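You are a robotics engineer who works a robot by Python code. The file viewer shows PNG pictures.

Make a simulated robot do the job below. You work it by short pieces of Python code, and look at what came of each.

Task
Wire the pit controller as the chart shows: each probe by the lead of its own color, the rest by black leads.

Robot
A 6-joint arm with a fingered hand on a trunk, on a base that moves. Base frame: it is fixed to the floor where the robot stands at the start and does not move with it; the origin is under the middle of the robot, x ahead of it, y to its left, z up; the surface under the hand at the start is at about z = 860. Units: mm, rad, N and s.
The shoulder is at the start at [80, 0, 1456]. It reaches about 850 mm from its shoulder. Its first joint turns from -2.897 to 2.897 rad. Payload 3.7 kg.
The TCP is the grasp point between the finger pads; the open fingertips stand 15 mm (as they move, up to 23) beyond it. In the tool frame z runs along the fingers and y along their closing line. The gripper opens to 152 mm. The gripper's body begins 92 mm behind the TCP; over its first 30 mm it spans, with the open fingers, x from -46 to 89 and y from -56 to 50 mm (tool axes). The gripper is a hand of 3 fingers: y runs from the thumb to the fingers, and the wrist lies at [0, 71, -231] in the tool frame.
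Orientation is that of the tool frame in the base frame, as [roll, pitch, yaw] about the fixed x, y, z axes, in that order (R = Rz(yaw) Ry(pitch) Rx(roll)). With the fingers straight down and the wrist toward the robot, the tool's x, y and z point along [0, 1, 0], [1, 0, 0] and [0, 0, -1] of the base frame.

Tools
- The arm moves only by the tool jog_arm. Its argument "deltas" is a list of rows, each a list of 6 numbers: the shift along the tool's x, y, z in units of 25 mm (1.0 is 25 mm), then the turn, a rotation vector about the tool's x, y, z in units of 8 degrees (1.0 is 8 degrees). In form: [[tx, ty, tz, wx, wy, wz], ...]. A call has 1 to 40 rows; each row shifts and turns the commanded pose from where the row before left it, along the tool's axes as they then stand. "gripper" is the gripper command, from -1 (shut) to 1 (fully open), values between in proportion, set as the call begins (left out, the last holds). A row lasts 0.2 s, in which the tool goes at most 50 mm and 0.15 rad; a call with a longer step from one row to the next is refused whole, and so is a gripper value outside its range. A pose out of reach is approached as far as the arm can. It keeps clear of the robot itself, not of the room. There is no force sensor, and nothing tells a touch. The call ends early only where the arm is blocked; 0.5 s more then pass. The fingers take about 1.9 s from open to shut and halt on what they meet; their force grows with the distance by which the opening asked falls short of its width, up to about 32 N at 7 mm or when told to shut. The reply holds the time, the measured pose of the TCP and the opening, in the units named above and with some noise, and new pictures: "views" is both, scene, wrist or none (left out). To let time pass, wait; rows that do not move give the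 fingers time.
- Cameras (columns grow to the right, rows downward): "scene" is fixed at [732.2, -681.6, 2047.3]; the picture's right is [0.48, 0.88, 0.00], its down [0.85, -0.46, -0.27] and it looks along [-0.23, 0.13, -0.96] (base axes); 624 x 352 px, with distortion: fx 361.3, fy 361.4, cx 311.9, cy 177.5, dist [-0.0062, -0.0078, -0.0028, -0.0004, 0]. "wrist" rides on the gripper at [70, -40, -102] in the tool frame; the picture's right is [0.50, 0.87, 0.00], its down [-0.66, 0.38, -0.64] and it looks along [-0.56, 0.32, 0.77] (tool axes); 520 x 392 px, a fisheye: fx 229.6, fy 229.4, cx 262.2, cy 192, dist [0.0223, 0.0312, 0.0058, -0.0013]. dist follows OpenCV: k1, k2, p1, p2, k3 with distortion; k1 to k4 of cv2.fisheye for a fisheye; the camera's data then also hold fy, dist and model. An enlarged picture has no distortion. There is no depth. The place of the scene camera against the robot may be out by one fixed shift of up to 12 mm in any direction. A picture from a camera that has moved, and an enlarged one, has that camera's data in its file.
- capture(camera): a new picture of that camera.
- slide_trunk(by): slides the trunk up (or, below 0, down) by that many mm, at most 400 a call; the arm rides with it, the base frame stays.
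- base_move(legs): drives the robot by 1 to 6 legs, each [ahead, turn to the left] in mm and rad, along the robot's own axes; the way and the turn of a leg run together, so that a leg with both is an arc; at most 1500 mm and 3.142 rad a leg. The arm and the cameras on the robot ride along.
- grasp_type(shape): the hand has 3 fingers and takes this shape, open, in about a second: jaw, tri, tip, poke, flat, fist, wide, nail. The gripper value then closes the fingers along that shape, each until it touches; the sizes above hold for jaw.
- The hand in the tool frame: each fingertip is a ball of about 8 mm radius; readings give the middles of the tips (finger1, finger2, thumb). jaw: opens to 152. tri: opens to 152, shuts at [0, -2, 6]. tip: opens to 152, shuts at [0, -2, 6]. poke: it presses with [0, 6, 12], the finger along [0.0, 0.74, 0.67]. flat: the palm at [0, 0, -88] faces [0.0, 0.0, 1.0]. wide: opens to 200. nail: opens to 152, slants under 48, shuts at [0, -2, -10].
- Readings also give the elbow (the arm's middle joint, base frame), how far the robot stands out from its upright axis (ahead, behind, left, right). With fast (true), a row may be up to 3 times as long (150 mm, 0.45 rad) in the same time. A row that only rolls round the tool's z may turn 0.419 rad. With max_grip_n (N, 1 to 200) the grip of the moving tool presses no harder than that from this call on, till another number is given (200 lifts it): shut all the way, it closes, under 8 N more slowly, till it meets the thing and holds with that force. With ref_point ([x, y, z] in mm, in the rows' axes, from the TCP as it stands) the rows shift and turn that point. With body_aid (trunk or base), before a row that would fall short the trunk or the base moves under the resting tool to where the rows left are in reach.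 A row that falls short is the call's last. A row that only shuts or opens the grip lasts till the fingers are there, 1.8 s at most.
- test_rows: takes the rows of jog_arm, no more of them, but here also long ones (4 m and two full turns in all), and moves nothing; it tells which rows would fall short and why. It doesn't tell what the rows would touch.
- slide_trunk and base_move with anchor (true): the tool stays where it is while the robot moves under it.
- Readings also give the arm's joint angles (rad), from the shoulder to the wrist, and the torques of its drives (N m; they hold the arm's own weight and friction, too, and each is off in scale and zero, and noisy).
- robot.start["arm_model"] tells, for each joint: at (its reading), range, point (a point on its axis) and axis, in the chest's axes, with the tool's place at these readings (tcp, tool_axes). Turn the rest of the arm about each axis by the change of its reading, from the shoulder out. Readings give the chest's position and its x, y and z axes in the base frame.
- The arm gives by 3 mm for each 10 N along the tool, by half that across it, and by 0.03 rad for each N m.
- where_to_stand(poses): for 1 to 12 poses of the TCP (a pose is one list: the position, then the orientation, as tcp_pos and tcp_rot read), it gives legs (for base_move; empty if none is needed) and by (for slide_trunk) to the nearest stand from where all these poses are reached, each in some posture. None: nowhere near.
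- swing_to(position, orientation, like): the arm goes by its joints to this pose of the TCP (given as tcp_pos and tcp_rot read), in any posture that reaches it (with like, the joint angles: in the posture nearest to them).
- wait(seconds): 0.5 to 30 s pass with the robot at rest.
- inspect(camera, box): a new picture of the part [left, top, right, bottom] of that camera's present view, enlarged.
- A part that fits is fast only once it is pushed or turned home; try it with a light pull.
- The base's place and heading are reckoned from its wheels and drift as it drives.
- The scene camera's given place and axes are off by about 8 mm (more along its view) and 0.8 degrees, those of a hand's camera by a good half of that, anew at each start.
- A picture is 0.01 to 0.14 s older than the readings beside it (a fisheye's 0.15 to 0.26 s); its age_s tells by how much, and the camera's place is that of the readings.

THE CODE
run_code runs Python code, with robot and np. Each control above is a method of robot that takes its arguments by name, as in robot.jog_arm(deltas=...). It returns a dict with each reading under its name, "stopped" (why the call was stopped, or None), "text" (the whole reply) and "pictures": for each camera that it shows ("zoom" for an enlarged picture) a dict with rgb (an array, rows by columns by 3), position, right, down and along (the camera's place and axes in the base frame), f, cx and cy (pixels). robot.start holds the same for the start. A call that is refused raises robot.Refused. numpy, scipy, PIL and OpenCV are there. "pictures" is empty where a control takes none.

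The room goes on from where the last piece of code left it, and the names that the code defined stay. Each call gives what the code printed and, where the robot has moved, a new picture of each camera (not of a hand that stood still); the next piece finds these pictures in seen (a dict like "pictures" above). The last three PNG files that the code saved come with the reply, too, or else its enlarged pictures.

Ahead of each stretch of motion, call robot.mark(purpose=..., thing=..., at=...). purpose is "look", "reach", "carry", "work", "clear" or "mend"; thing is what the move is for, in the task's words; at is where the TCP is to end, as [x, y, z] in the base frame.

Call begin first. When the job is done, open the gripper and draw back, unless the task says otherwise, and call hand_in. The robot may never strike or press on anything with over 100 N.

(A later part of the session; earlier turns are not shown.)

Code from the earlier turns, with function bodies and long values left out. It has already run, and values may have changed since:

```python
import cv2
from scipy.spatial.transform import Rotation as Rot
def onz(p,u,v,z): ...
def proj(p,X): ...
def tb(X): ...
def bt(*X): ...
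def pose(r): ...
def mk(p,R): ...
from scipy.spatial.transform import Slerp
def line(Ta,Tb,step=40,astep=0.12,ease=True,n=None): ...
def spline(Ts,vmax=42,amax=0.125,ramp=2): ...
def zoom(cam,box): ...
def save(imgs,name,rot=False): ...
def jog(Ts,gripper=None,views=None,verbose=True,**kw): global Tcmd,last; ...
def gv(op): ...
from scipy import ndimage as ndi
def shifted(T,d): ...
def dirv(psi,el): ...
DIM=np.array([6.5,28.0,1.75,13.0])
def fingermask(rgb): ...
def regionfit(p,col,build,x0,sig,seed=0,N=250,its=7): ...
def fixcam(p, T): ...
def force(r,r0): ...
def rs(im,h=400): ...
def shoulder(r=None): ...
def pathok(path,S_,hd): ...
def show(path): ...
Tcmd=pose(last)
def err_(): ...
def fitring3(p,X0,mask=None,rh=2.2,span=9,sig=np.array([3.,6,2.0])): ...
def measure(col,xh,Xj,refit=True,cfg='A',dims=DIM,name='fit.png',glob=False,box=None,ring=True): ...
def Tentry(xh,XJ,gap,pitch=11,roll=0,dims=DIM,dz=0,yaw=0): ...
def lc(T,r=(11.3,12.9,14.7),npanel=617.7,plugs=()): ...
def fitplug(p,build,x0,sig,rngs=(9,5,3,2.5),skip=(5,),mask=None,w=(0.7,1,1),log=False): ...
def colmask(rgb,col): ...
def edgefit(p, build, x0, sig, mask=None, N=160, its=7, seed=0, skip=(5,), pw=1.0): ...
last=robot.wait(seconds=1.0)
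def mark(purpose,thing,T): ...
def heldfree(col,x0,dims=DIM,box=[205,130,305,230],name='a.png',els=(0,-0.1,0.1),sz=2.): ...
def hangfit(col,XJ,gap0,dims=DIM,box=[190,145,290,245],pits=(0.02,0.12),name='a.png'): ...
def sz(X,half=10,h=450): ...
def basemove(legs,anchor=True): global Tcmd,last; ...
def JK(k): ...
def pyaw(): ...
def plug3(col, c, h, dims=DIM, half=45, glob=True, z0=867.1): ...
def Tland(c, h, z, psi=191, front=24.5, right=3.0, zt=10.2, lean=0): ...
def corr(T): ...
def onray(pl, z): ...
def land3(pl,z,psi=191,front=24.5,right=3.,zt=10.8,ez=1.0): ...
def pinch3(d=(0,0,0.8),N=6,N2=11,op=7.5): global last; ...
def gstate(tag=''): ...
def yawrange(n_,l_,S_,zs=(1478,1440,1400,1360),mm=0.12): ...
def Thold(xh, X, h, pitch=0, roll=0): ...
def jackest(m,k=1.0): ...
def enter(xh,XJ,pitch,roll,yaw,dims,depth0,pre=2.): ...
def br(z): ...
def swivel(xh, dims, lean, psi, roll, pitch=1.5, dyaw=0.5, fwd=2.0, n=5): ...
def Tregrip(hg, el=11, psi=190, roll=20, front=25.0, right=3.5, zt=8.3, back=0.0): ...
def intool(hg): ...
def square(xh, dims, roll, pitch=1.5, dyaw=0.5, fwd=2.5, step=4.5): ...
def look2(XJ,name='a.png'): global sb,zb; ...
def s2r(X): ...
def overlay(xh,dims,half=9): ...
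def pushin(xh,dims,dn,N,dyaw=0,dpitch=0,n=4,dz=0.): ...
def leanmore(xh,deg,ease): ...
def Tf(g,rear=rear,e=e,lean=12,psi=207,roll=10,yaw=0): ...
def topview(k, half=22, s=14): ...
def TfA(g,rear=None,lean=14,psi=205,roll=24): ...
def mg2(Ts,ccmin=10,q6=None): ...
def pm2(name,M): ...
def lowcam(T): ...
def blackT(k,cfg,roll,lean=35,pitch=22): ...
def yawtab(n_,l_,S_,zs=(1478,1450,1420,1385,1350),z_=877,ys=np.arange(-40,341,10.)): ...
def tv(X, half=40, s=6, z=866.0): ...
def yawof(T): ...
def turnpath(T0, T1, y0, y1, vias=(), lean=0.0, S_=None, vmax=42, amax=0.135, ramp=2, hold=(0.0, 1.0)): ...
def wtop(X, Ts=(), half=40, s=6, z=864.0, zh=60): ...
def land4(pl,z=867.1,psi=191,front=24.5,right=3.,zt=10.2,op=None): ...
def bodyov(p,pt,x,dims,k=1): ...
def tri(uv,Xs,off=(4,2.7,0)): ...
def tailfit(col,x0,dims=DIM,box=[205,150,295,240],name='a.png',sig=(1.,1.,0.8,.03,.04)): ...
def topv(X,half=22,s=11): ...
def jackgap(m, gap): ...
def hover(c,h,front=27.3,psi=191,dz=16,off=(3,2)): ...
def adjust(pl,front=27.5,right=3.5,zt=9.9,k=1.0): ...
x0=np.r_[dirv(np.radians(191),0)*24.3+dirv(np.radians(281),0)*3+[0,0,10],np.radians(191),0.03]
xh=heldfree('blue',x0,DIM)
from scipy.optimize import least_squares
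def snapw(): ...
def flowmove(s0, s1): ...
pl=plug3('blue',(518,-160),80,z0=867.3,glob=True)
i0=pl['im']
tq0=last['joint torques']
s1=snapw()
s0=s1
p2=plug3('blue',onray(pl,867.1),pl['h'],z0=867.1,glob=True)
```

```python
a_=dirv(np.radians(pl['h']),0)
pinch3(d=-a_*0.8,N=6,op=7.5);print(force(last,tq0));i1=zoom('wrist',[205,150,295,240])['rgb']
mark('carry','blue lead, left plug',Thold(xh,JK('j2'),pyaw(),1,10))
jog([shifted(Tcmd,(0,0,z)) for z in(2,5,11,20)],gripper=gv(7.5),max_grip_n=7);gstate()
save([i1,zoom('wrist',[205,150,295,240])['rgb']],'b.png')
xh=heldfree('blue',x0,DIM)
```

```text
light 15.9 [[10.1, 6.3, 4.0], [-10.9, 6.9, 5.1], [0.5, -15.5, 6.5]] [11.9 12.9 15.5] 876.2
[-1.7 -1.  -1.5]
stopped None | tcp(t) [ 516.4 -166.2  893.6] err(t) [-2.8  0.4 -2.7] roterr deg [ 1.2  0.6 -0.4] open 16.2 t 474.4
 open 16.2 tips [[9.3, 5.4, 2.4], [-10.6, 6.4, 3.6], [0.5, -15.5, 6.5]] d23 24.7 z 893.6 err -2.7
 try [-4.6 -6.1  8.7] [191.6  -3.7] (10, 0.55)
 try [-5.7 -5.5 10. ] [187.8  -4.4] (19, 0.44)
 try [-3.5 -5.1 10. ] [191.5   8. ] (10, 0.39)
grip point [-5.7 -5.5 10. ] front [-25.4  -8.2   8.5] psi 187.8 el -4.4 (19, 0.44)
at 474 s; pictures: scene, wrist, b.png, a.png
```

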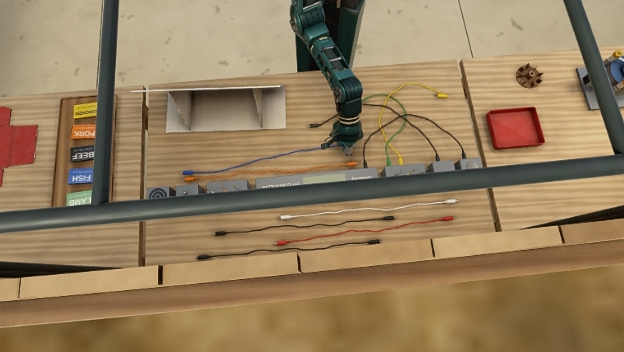

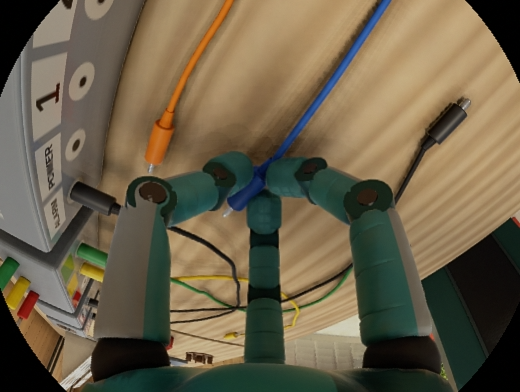

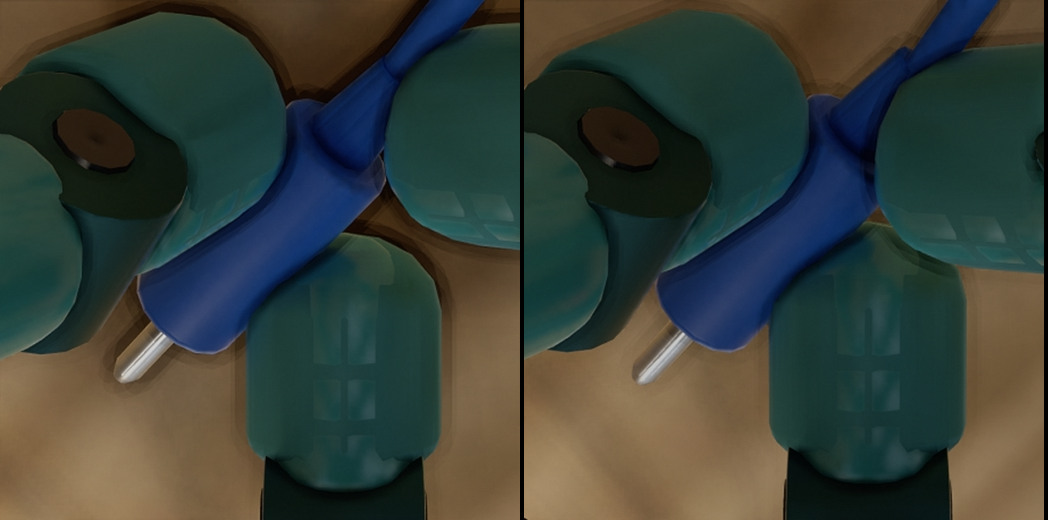

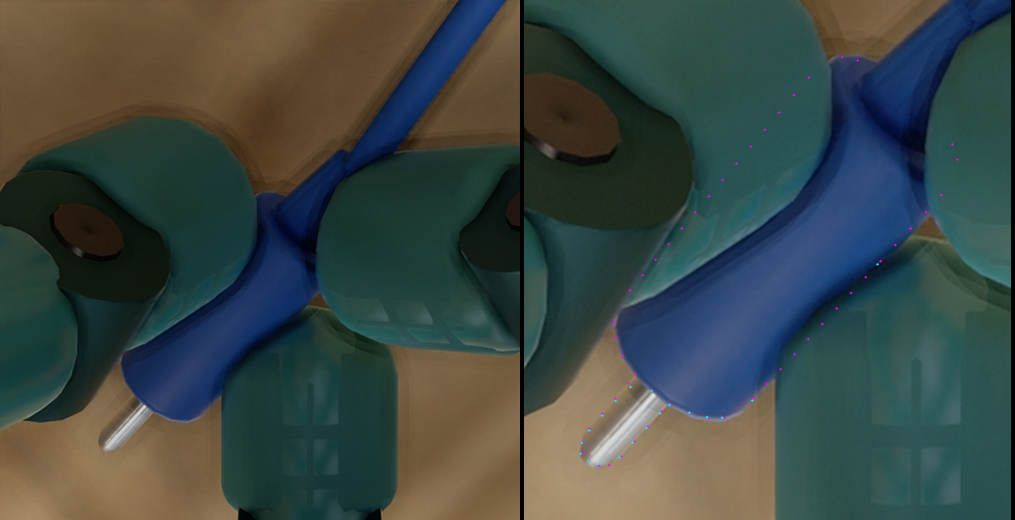

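```python
def xgrip(front=24.,right=3.,z=8.7,psi=191.,el=0.): return np.r_[dirv(np.radians(psi),0)*front+dirv(np.radians(psi+90),0)*right+[0,0,z],np.radians(psi),np.radians(el)]
xh=tailfit('blue',xgrip(24,2.8,8.7,190.5,0),DIM,sig=(1,1,0.4,.02,.015))
JO=np.array([2.,2.5,0.5]);XJ=JK('j2')+JO
Tp=shifted(Tentry(xh,XJ,15,10,12,DIM,yaw=pyaw()),-err_())
path=spline([Tcmd,mk(bt(522,-188,908),Slerp([0,1],Rot.from_matrix([Tcmd[:3,:3],Tp[:3,:3]]))(0.45).as_matrix()),shifted(Tp,(-18,0,2)),Tp],vmax=25,amax=0.13,ramp=2);assert show(path)
print(np.array([lc(T,r=(11,12,15),npanel=XJ[0],plugs=(-107,)) for T in path]).min(0))
jog(path);gstate()
xh=tailfit('blue',xh,DIM,sig=(1,1,0.4,.02,.015),name=None)
m=measure('blue',xh,XJ,refit=False,dims=DIM,box=[180,160,280,260],name='a.png')
save([topv(XJ+[-28,0,0])],'b.png')
```

```text
front 26.3 right 3.0 z 8.7 psi 190.0 el -0.4 (14, 0.64) tip [-38.2  -9.8   8.6]
rows 15 margin 0.30 at 0 chart 102 probes 144 wall 300 jump 0.12 q end [-0.64, 0.04, 0.0, 1.67, -0.53, -1.54, -1.5]
[17.2 23.  58.3]
stopped None | tcp(t) [ 571.7 -218.7  900.4] err(t) [-0.6 -0.8 -4.9] roterr deg [0.8 0.6 0. ] open 16.2 t 477.7
 open 16.2 tips [[9.3, 5.4, 2.4], [-10.6, 6.4, 3.6], [0.5, -15.5, 6.5]] d23 24.7 z 900.4 err -4.9
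front 27.0 right 2.7 z 9.0 psi 190.3 el -2.9 (19, 0.59) tip [-38.9  -9.8   8.3]
front [-26.1  -7.5   9. ] psi 190.3 el -2.9 tip [-38.9  -9.8   8.3] (22, 0.51)
jack [ 624.6 -219.6  900.9] (60, 30, 0.27) tip-jack [-12.   -0.5  -2.8] plug yaw -1.6 pitch 11.9
at 478 s; pictures: scene, wrist, a.png, b.png
```

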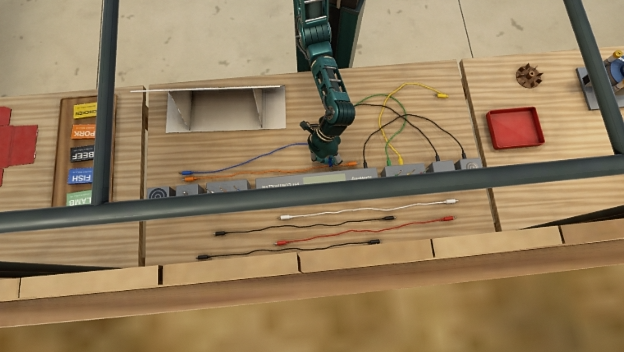

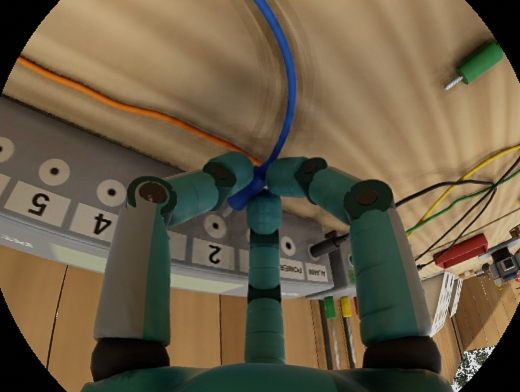

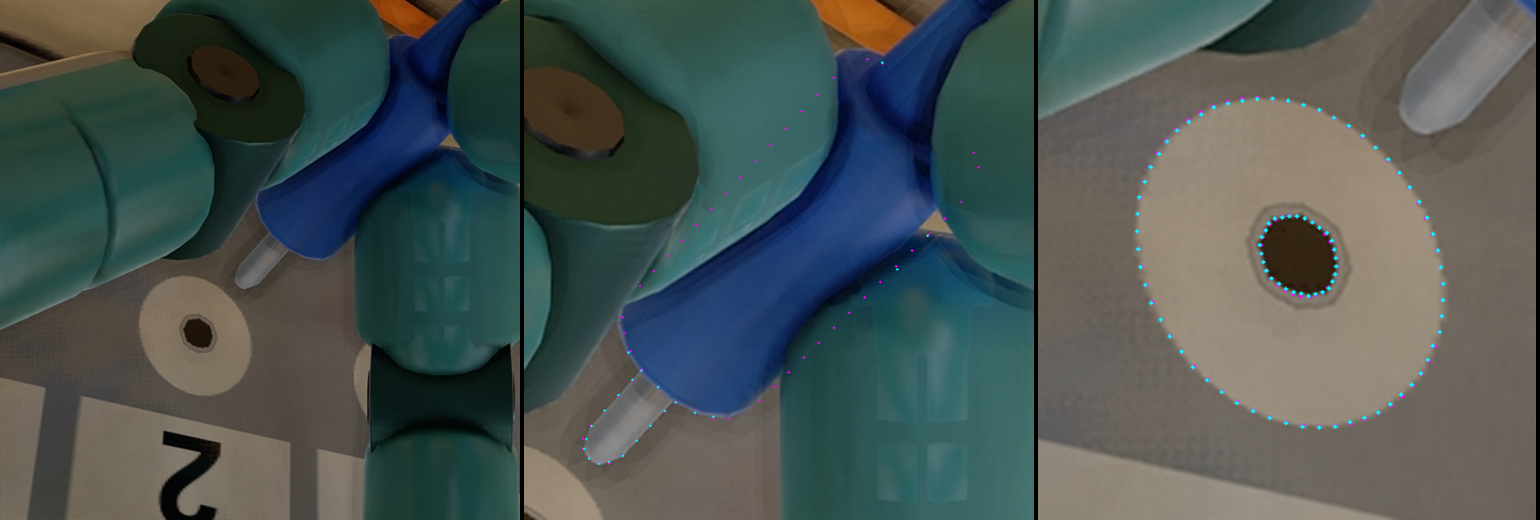

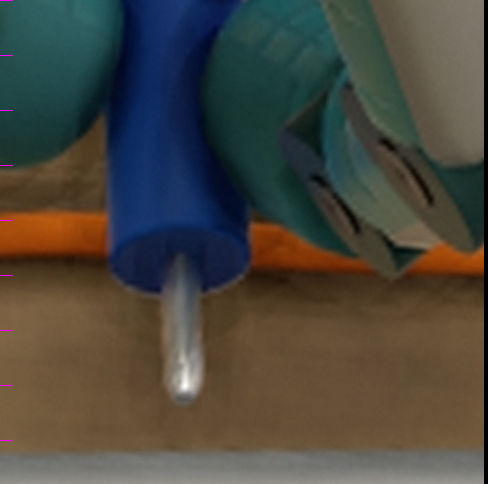

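```python
XJ=jackgap(m,14.)
Te=corr(Tentry(xh,XJ,3.5,10,12,DIM,yaw=pyaw()+1))
path=line(Tcmd,Te,step=6);assert show(path);jog(path)
m=measure('blue',xh,XJ,refit=False,dims=DIM,box=[190,165,270,245],name='a.png')
save([topv(XJ+[-24,0,0])],'b.png');print(lc(pose(last),r=(10.7,12.4,15.5),npanel=XJ[0]))
```

```text
ray [ 0.8  0.5 -0.5] jack [ 626.6 -218.4  899.8] tip-jack [-14.   -1.7  -1.7]
rows 2 margin 0.46 at 1 chart 101 probes 172 wall 285 jump 0.02 q end [-0.64, 0.08, 0.0, 1.63, -0.53, -1.55, -1.55]
stopped None | tcp(t) [ 581.7 -216.7  901.9] err(t) [-1.1  0.7 -6.2] roterr deg [ 1.   0.6 -0.3] open 16.1 t 478.5
front [-26.1  -7.5   9. ] psi 190.3 el -2.9 tip [-38.9  -9.8   8.3] (23, 0.28)
jack [ 622.9 -219.   900.6] (42, 24, 0.49) tip-jack [-0.3  1.9 -2.1] plug yaw -0.0 pitch 10.3
[ 7.2 25. ]
at 479 s; pictures: scene, wrist, a.png, b.png
```

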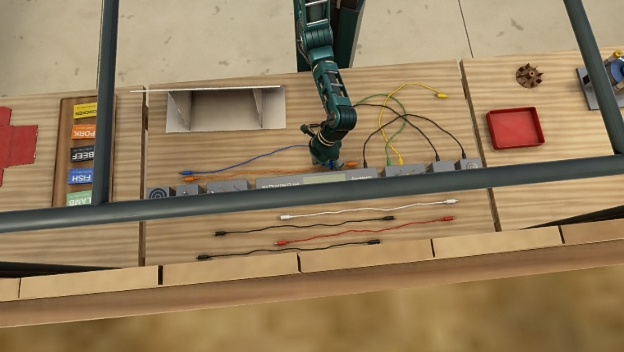

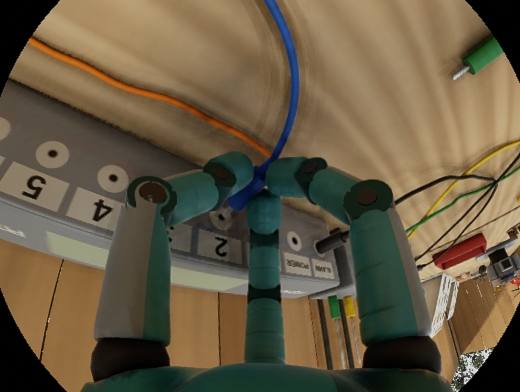

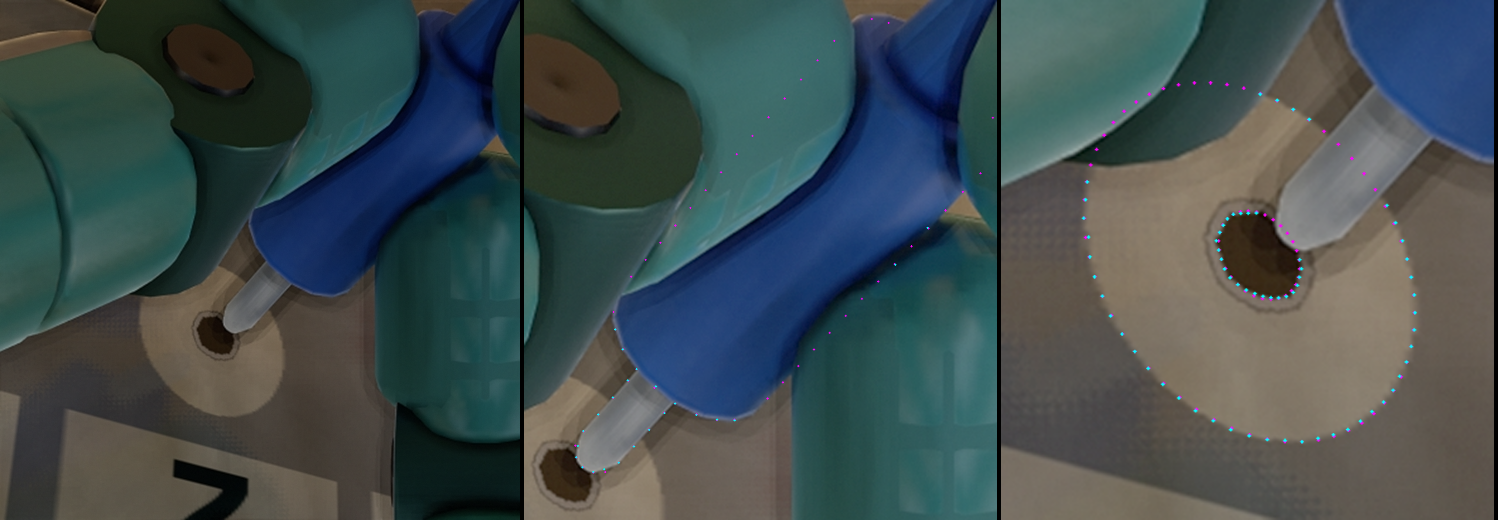

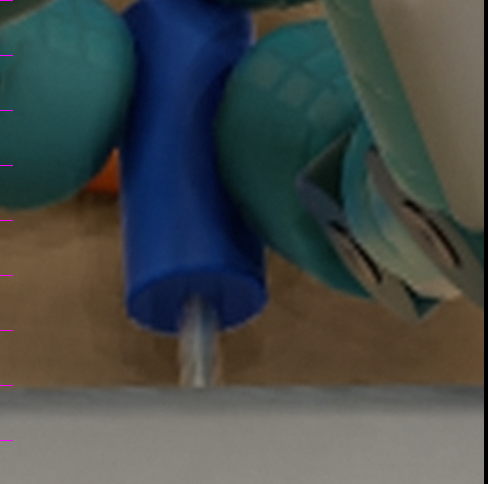

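```python
XJ=jackgap(m,3.8)
for pit,rl in[(10,12),(10,20),(10,28),(12,20),(12,28)]:
    T=Tentry(xh,XJ,-6,pit,rl,DIM,yaw=pyaw()+1);print(pit,rl,lc(T,r=(10.7,12.4,15.5),npanel=XJ[0],plugs=(XJ[1]+37,XJ[1]-37)),pathok([T],*shoulder())[0])
```

```text
ray [ 0.7  0.5 -0.5] jack [ 626.4 -216.7  898.2] tip-jack [-3.8 -0.4  0.3]
10 12 [-2.  24.8 12.5 -4.4] [0.5]
10 20 [-1.1 23.  13.7 -8.9] [0.5]
10 28 [ -0.8  21.3  14.1 -13.1] [0.6]
12 20 [-0.1 21.8 13.3 -9.4] [0.6]
12 28 [  0.2  20.2  13.7 -12.7] [0.6]
at 479 s; pictures: none, as the robot has not moved
```

```python
tq0=last['joint torques'];e0=err_();nn=dirv(np.radians(pyaw()),0)
Ts=[corr(Tentry(xh,XJ+[0,0,dz],g,11.5,rl,DIM,yaw=pyaw()+1)) for g,rl,dz in((3,16,0),(1.5,19,0),(-1,20,0.1),(-3.5,20,0.5),(-6,20,0.9),(-8,20,1.1))]
mark('work','blue lead plug in jack 2',Ts[-1]);assert show(Ts)
jog(Ts)
print('F',force(last,tq0),'err',err_()-e0,lc(pose(last),r=(10.7,12.4,15.5),npanel=XJ[0]));gstate()
save([zoom('wrist',[195,160,275,240])['rgb'][:484],topv(XJ+[-24,0,0])],'a.png')
```

```text
rows 6 margin 0.51 at 0 chart 85 probes 175 wall 276 jump 0.06 q end [-0.54, 0.09, 0.0, 1.63, -0.38, -1.47, -1.6]
stopped None | tcp(t) [ 588.1 -218.5  903.6] err(t) [-6.5 -1.2 -4.3] roterr deg [ 0.8  1.  -0.2] open 16.2 t 480.2
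F [ 6.   0.6 -0.4] err [-5.4 -1.9  1.9] [ 3.4 25.1]
 open 16.2 tips [[9.3, 5.4, 2.4], [-8.7, 5.5, 3.8], [0.5, -15.5, 6.5]] d23 23.1 z 903.6 err -4.3
at 480 s; pictures: scene, wrist, a.png
```

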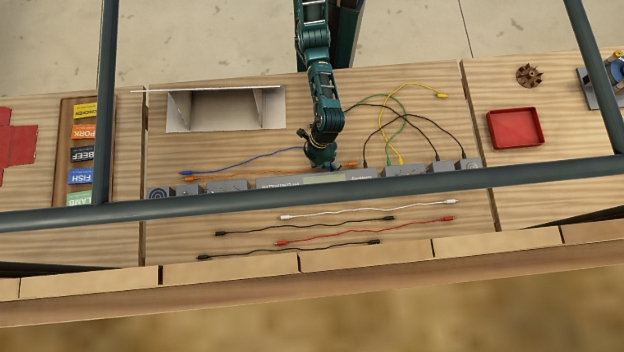

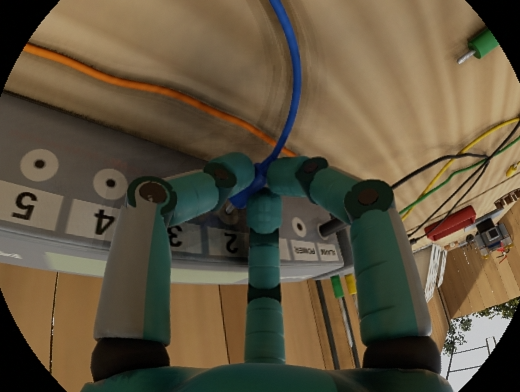

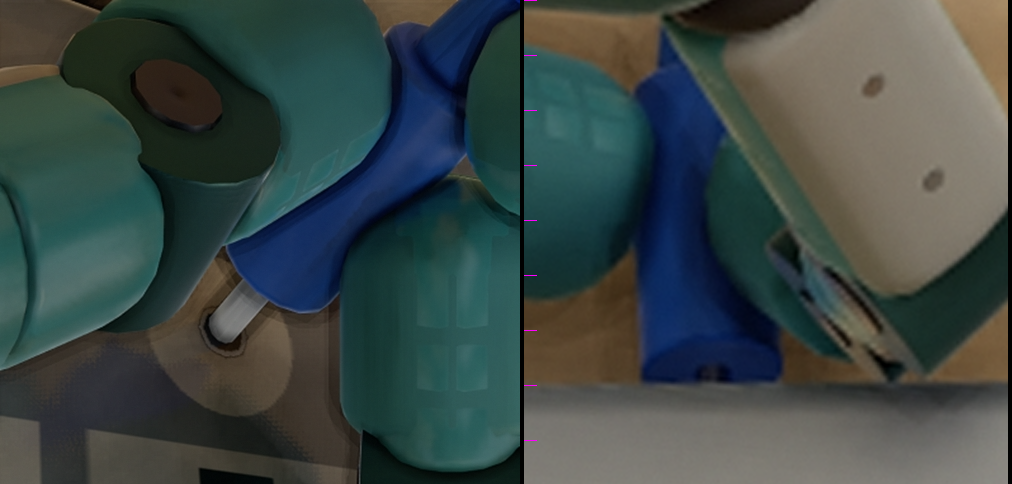

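```python
Tq=Tcmd.copy();lt=dirv(np.radians(pyaw()+90),0)
jog([shifted(Tq,nn*1.2+lt*0.5+[0,0,0.8]),shifted(Tq,nn*2.5+lt*1+[0,0,1.3]),shifted(Tq,nn*3.5+lt*1+[0,0,1.5])],gripper=gv(7.5),max_grip_n=8)
print('F',force(last,tq0),'err',err_()-e0,lc(pose(last),r=(10.7,12.4,15.5),npanel=XJ[0]));gstate()
save([zoom('wrist',[195,160,275,240])['rgb'][:484],topv(XJ+[-24,0,0])],'a.png')
```

```text
stopped None | tcp(t) [ 589.5 -216.6  903.7] err(t) [-8.6 -0.4 -5.7] roterr deg [ 0.8  1.3 -0.2] open 13.8 t 481.3
F [ 9.6  1.8 -0.6] err [-7.5 -1.1  0.5] [ 1.9 25.2]
 open 13.8 tips [[9.1, 4.2, 4.1], [-8.7, 5.5, 3.8], [0.5, -15.5, 6.5]] d23 23.1 z 903.7 err -5.7
at 481 s; pictures: scene, wrist, a.png
```

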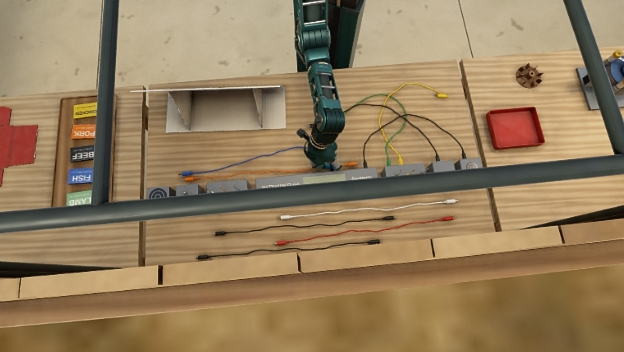

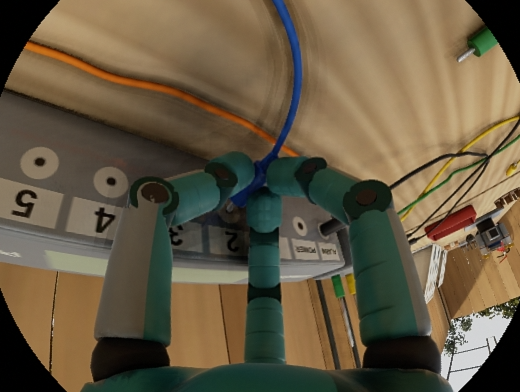

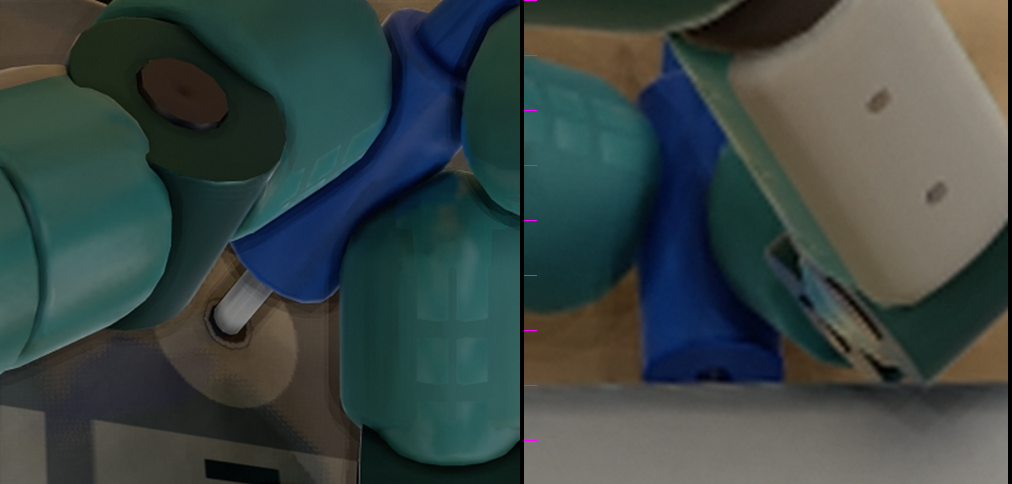

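```python
Te=shifted(pose(last),-e0);Te[:3,:3]=Tcmd[:3,:3]
mark('mend','blue lead plug in jack 2',shifted(Te,(-14,0,-3)))
jog([shifted(Te,nn*4),shifted(Te,nn*1.2+[0,0,-0.5])],gripper=gv(7.5),verbose=False)
jog([Tcmd.copy(),shifted(Te,(0,0,-0.5)),shifted(Te,(-2,0,-0.5)),shifted(Te,(-6,0,-0.5)),shifted(Te,(-10,0,0))],gripper=gv(26))
hg=hangfit('blue',XJ,10.3,DIM,pits=(0.2,0.35));intool(hg)
save([topv(XJ+[-28,0,0])],'b.png')
```

```text
stopped None | tcp(t) [ 578.9 -216.6  905.1] err(t) [-1.7  0.7 -4.8] roterr deg [ 0.7  0.6 -0.2] open 25.6 t 484.8
hole [ 625.4 -217.7  900.3] gap 11.4 yaw 0.8 pitch 13.6 rear [ 587.2 -218.2  891.1] (32, 0.2)
in tool: front 33.6 right 6.8 pinch z 13.2 psi 187.6 el -4.0
at 485 s; pictures: scene, wrist, a.png, b.png
```

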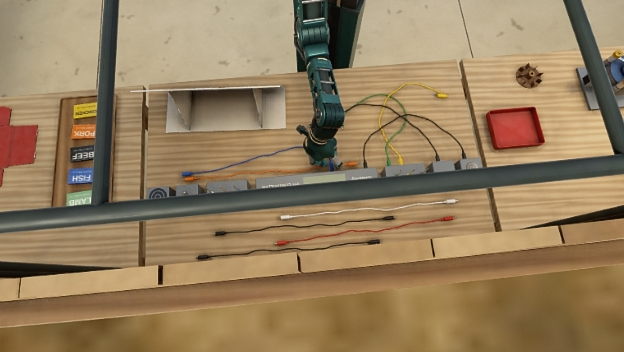

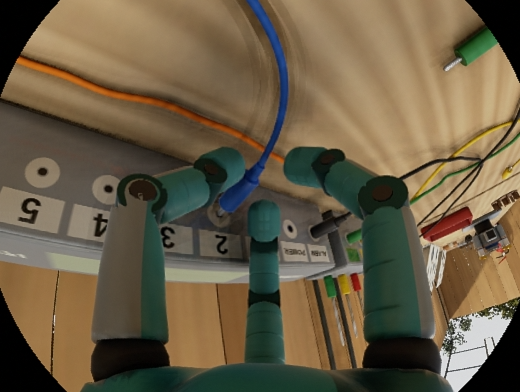

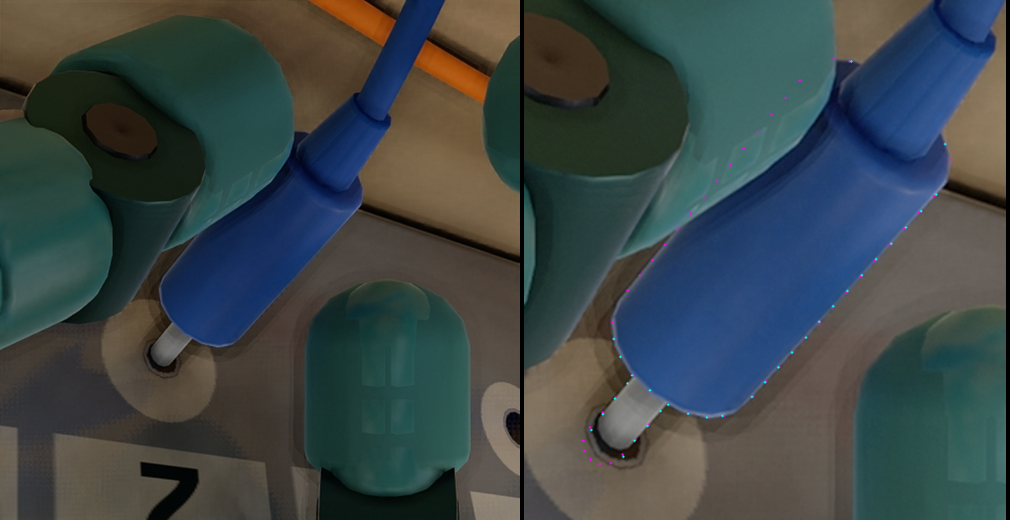

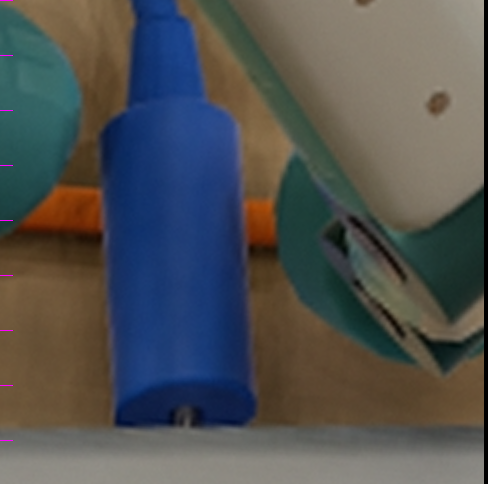

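```python
Tg=corr(Tregrip(hg,el=10,psi=188,roll=12,front=33,right=4.3,zt=6.9))
path=line(Tcmd,Tg,step=4,astep=0.07);assert show(path);print(np.array([lc(T,r=(20,20,20),npanel=XJ[0]) for T in path]).min(0))
jog(path)
hg=hangfit('blue',hg['hole'],hg['gap'],DIM,pits=(0.22,0.3),box=[195,150,285,240]);xh=intool(hg)
```

```text
rows 4 margin 0.57 at 0 chart 91 probes 178 wall 294 jump 0.10 q end [-0.69, -0.09, -0.0, 1.71, -0.63, -1.32, -1.25]
[10.6 20. ]
stopped None | tcp(t) [ 579.8 -215.5  894.7] err(t) [-1.9  0.3 -5. ] roterr deg [ 0.8  0.8 -0.4] open 25.8 t 486.0
hole [ 624.6 -218.5  902. ] gap 12.6 yaw 0.3 pitch 15.5 rear [ 585.5 -218.8  891.1] (40, 0.12)
in tool: front 31.6 right 4.3 pinch z 5.8 psi 187.8 el 7.9
at 486 s; pictures: scene, wrist, a.png
```

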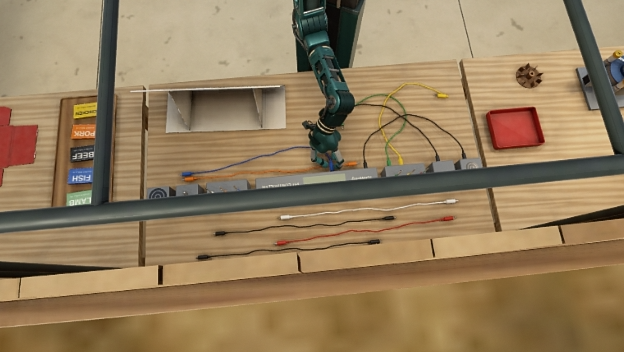

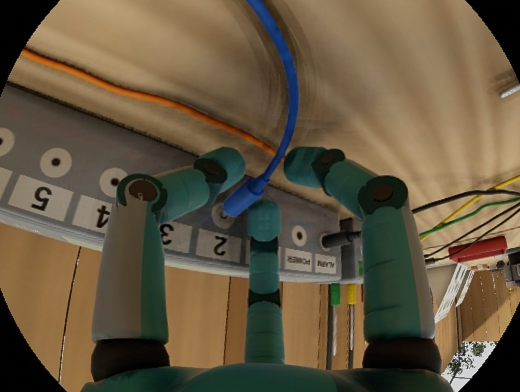

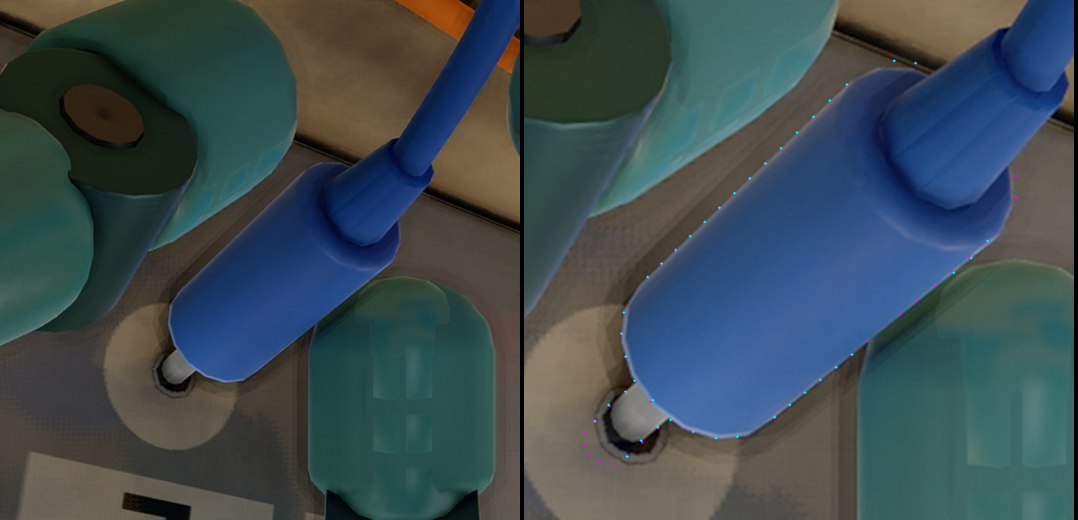

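```python
tq0=last['joint torques'];e0=err_()
jog([shifted(Tcmd,(-0.3,0,0.4))]*2,gripper=gv(7.5),max_grip_n=7);gstate();print(force(last,tq0),err_()-e0)
xh=tailfit('blue',xh,DIM,sig=(1,1,0.6,.02,.03));save([topv(XJ+[-28,0,0])],'b.png')
```

```text
stopped None | tcp(t) [ 579.6 -217.5  895.9] err(t) [-1.8 -1.8 -4.2] roterr deg [ 0.8  0.8 -0.2] open 8.9 t 487.5
 open 8.9 tips [[6.5, 3.9, 3.6], [-9.1, 4.5, 4.6], [0.8, -10.6, 5.1]] d23 18.1 z 895.9 err -4.2
[-0.8  0.5  1.1] [ 0.1 -2.   0.8]
front 30.5 right 4.9 z 8.7 psi 186.5 el 5.1 (6, 0.41) tip [-42.6  -9.8   9.9]
at 488 s; pictures: scene, wrist, a.png, b.png
```

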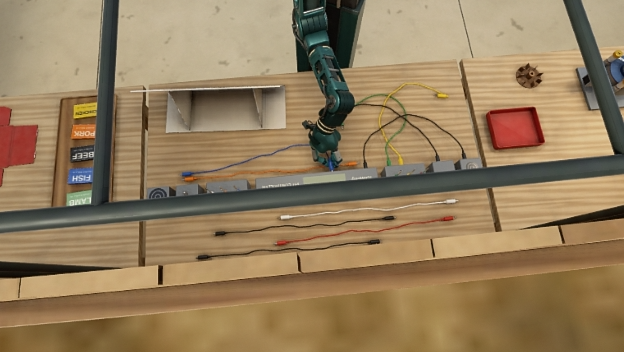

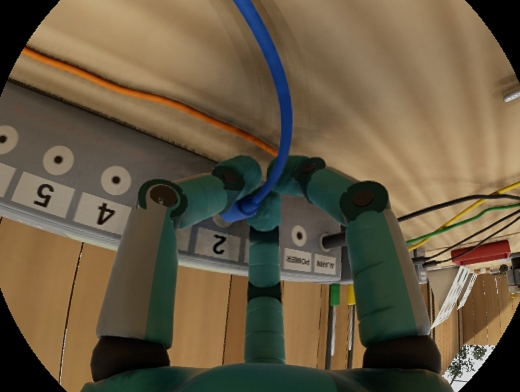

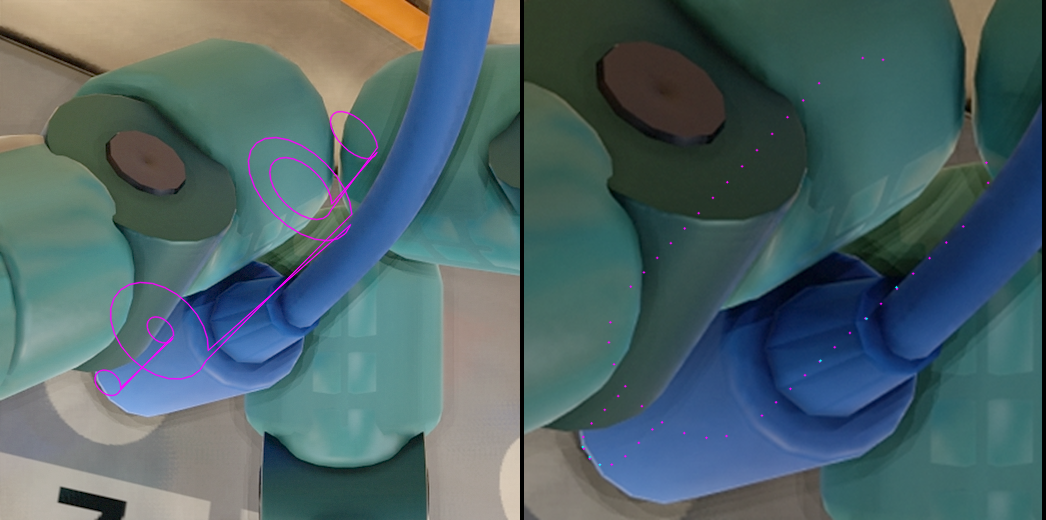

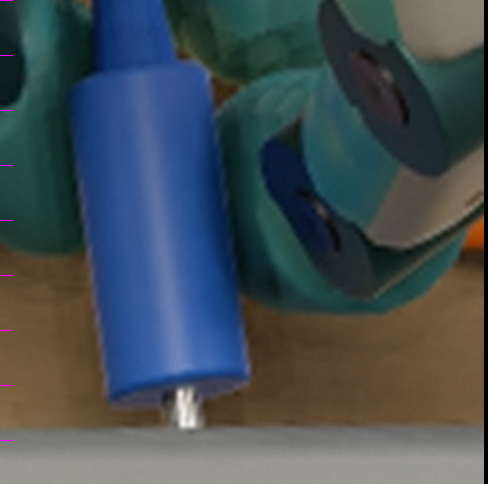

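```python
hg2=hangfit('blue',np.array([624.8,-218.3,900.8]),12.5,DIM,pits=(-0.25,-0.1,0.0),box=[205,175,275,245]);intool(hg2)
save([br(zoom('wrist',[210,200,240,230])),sz(XJ+[-22,0,0],9,520)],'b.png')
```

```text
hole [ 625.8 -219.5  901.9] gap 11.3 yaw 3.4 pitch -2.0 rear [ 586.5 -221.8  903.2] (15, 0.35)
in tool: front 34.7 right 3.0 pinch z -1.4 psi 188.6 el 25.5
at 488 s; pictures: a.png, b.png
```

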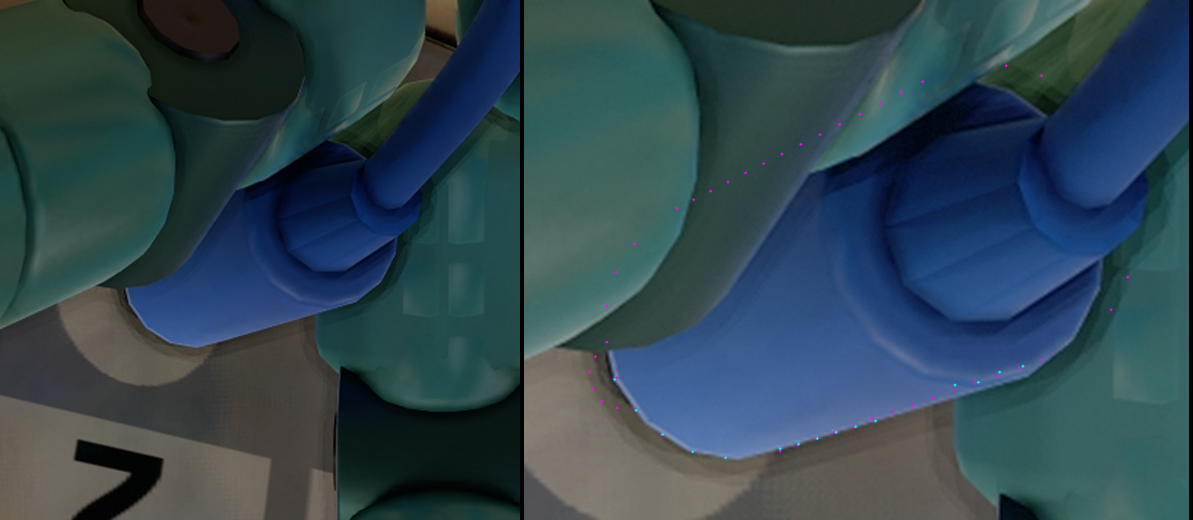

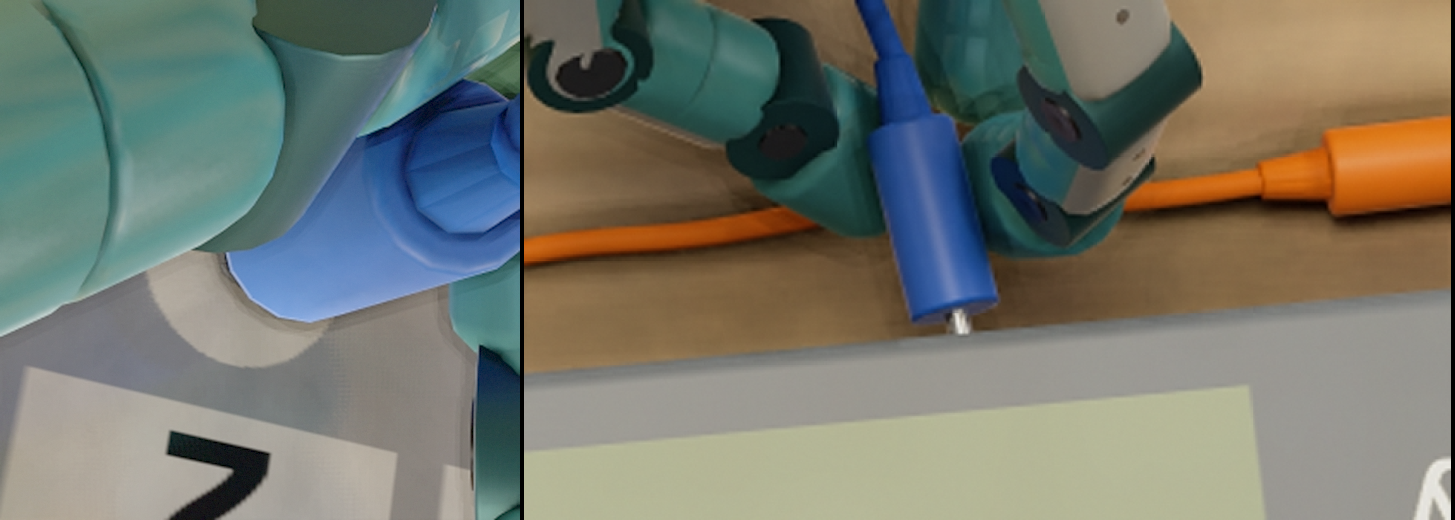

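```python
T0=Tcmd.copy()
jog([shifted(T0,(1.5,0.6,0)),shifted(T0,(3,1.2,-0.5)),shifted(T0,(4.2,1.6,-1.5))],gripper=gv(7.5))
i1=topv(XJ+[-28,0,0]);save([i1,zoom('wrist',[205,175,275,245])['rgb'][:484]],'a.png')
```

```text
stopped None | tcp(t) [ 583.7 -213.   894.6] err(t) [-1.9  1.1 -4. ] roterr deg [ 0.8  0.8 -0.2] open 8.1 t 488.9
at 489 s; pictures: scene, wrist, a.png
```

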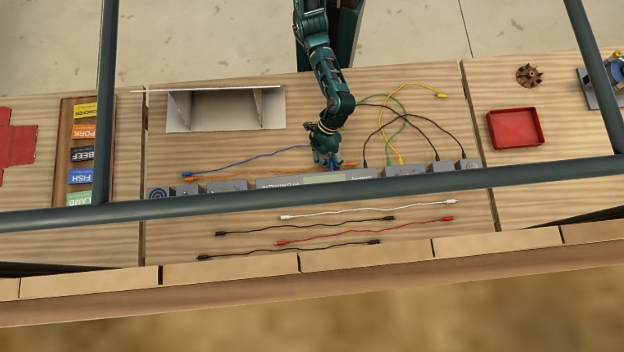

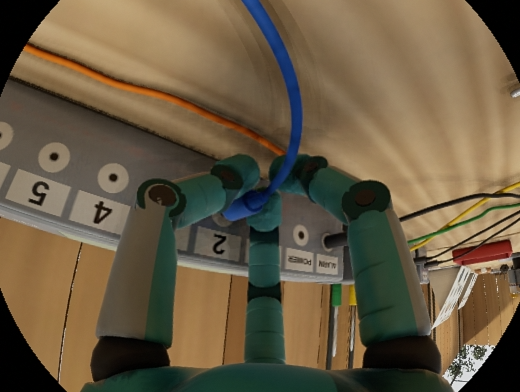

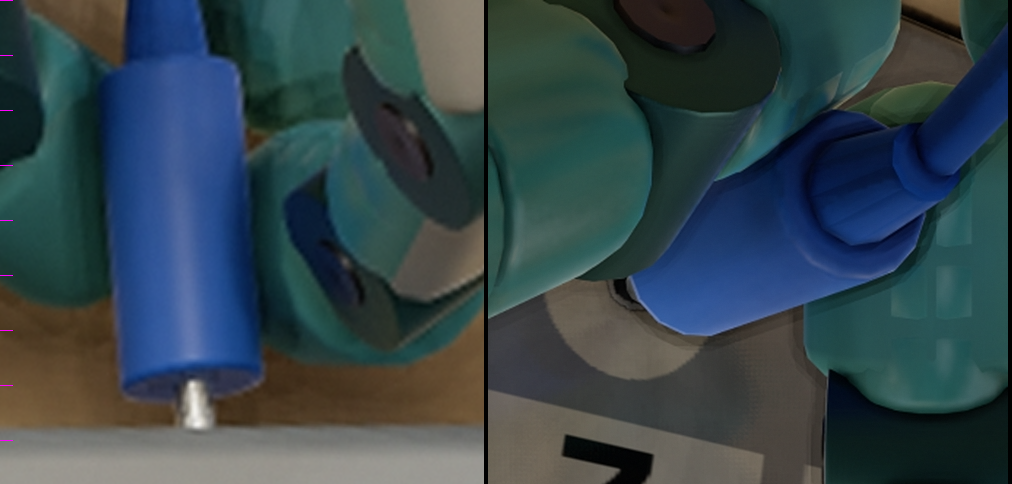

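```python
p=zoom('wrist',[205,180,270,245]);T=pose(last);pc=fixcam(p,T);fm=ndi.binary_dilation(fingermask(p['rgb'])&~colmask(p['rgb'],'blue'),iterations=3)
bd=lambda x:(bt(x[:3]),bt(dirv(x[3],x[4])),DIM)
mk_=ndi.binary_dilation(colmask(p['rgb'],'blue'),iterations=8)|fm
xj,imj,st=fitring3(pc,np.array([624.8,-218.3,900.8]),mask=mk_,rh=2.2);print('ring',xj,st)
res_=[]
for pit in(-0.1,0,0.08):
    y0=np.r_[xj-[13.4,0,0],np.radians(4.5),pit]
    y=regionfit(pc,'blue',bd,y0,np.array([.5,1,1,.03,.05]),N=200,its=7)
    y=edgefit(pc,bd,y,np.array([.4,.7,.7,.02,.03]),fm,N=160,its=6,skip=())
    y,im,st=fitplug(pc,bd,y,np.array([.6,2,2,.04,.1]),rngs=(3,2.5),mask=fm,skip=())
    print(y[:3],np.degrees(y[3:]),'tip-jack',y[:3]+dirv(y[3],y[4])*13-xj,st);res_.append((y,im))
save([rs(imj,400)]+[rs(r_[1],400) for r_ in res_],'a.png')
```

```text
ring [ 622.7 -217.7  901. ] (23, 4, 0.2)
[ 609.4 -219.3  902.5] [ 3.3 -2.8] tip-jack [-0.4 -0.8  0.9] (16, 0.47)
[ 609.4 -219.2  902.6] [ 1.4 -0.5] tip-jack [-0.3 -1.2  1.5] (17, 0.46)
[ 608.8 -219.5  902.8] [ 1.5 -0.2] tip-jack [-0.9 -1.5  1.8] (16, 0.3)
at 489 s; pictures: a.png
```

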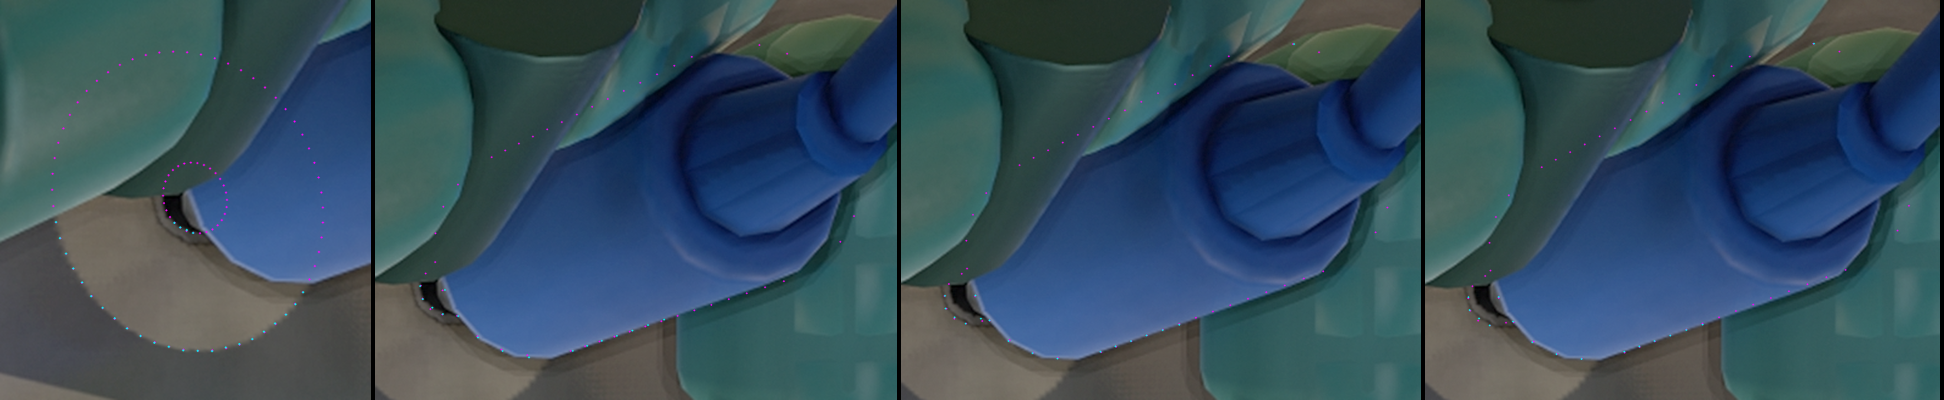

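```python
T0=Tcmd.copy();path=[shifted(T0,(2,0.2,-0.6)),shifted(T0,(4,0.3,-1.5)),shifted(T0,(6,0.4,-2.5))]
print([lc(shifted(T_,err_()),r=(9,10,11),npanel=624.) for T_ in path])
jog(path,gripper=gv(7.5))
i1=topv(XJ+[-28,0,0]);save([i1,zoom('wrist',[205,165,285,245])['rgb'][:484]],'a.png')
```

```text
[array([12.3, 17.7]), array([10.2, 16.8]), array([ 8. , 15.8])]
stopped None | tcp(t) [ 590.  -215.4  892.2] err(t) [-1.6 -1.7 -3.9] roterr deg [ 1.   0.9 -0.2] open 8.1 t 489.9
at 490 s; pictures: scene, wrist, a.png
```

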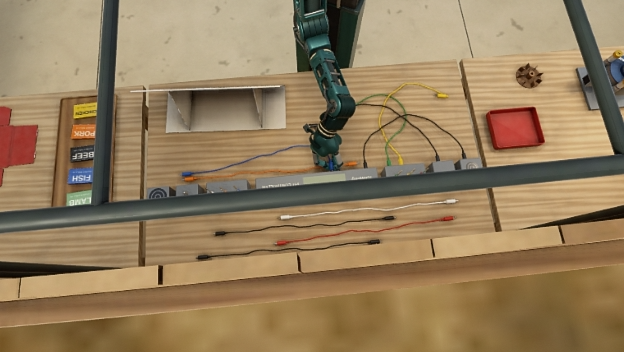

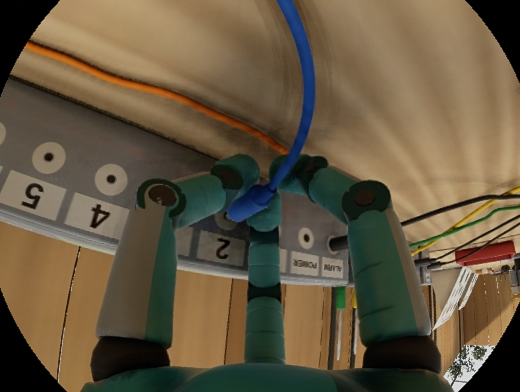

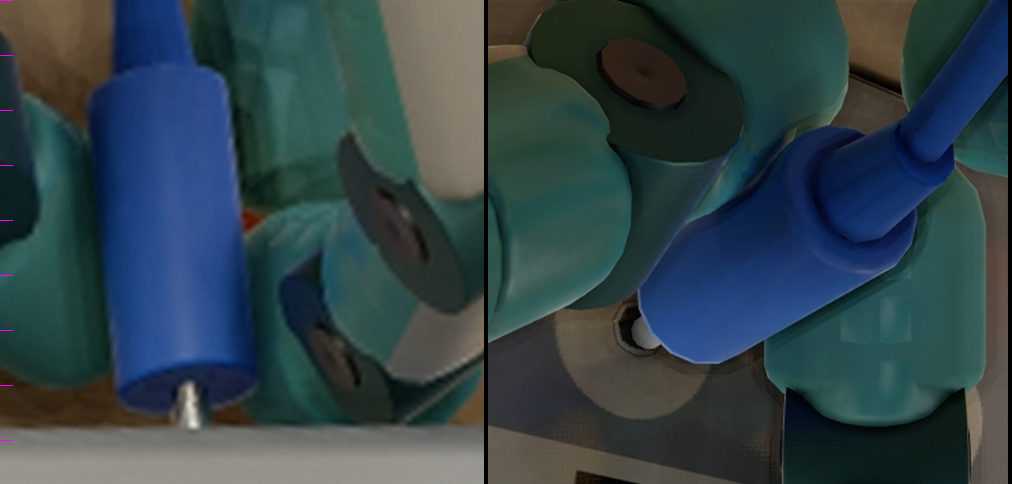

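```python
T0=Tcmd.copy();path=[shifted(T0,(0,-0.6,-1.2)),shifted(T0,(1.2,-0.9,-2.0)),shifted(T0,(2.8,-0.9,-2.4))]
jog(path,gripper=gv(7.5))
i1=topv(XJ+[-28,0,0]);save([i1,zoom('wrist',[205,165,285,245])['rgb'][:484]],'a.png')
```

```text
stopped None | tcp(t) [ 591.7 -216.8  889.3] err(t) [-2.8 -2.1 -4.4] roterr deg [ 1.   0.9 -0.2] open 8.1 t 491.0
at 491 s; pictures: scene, wrist, a.png
```

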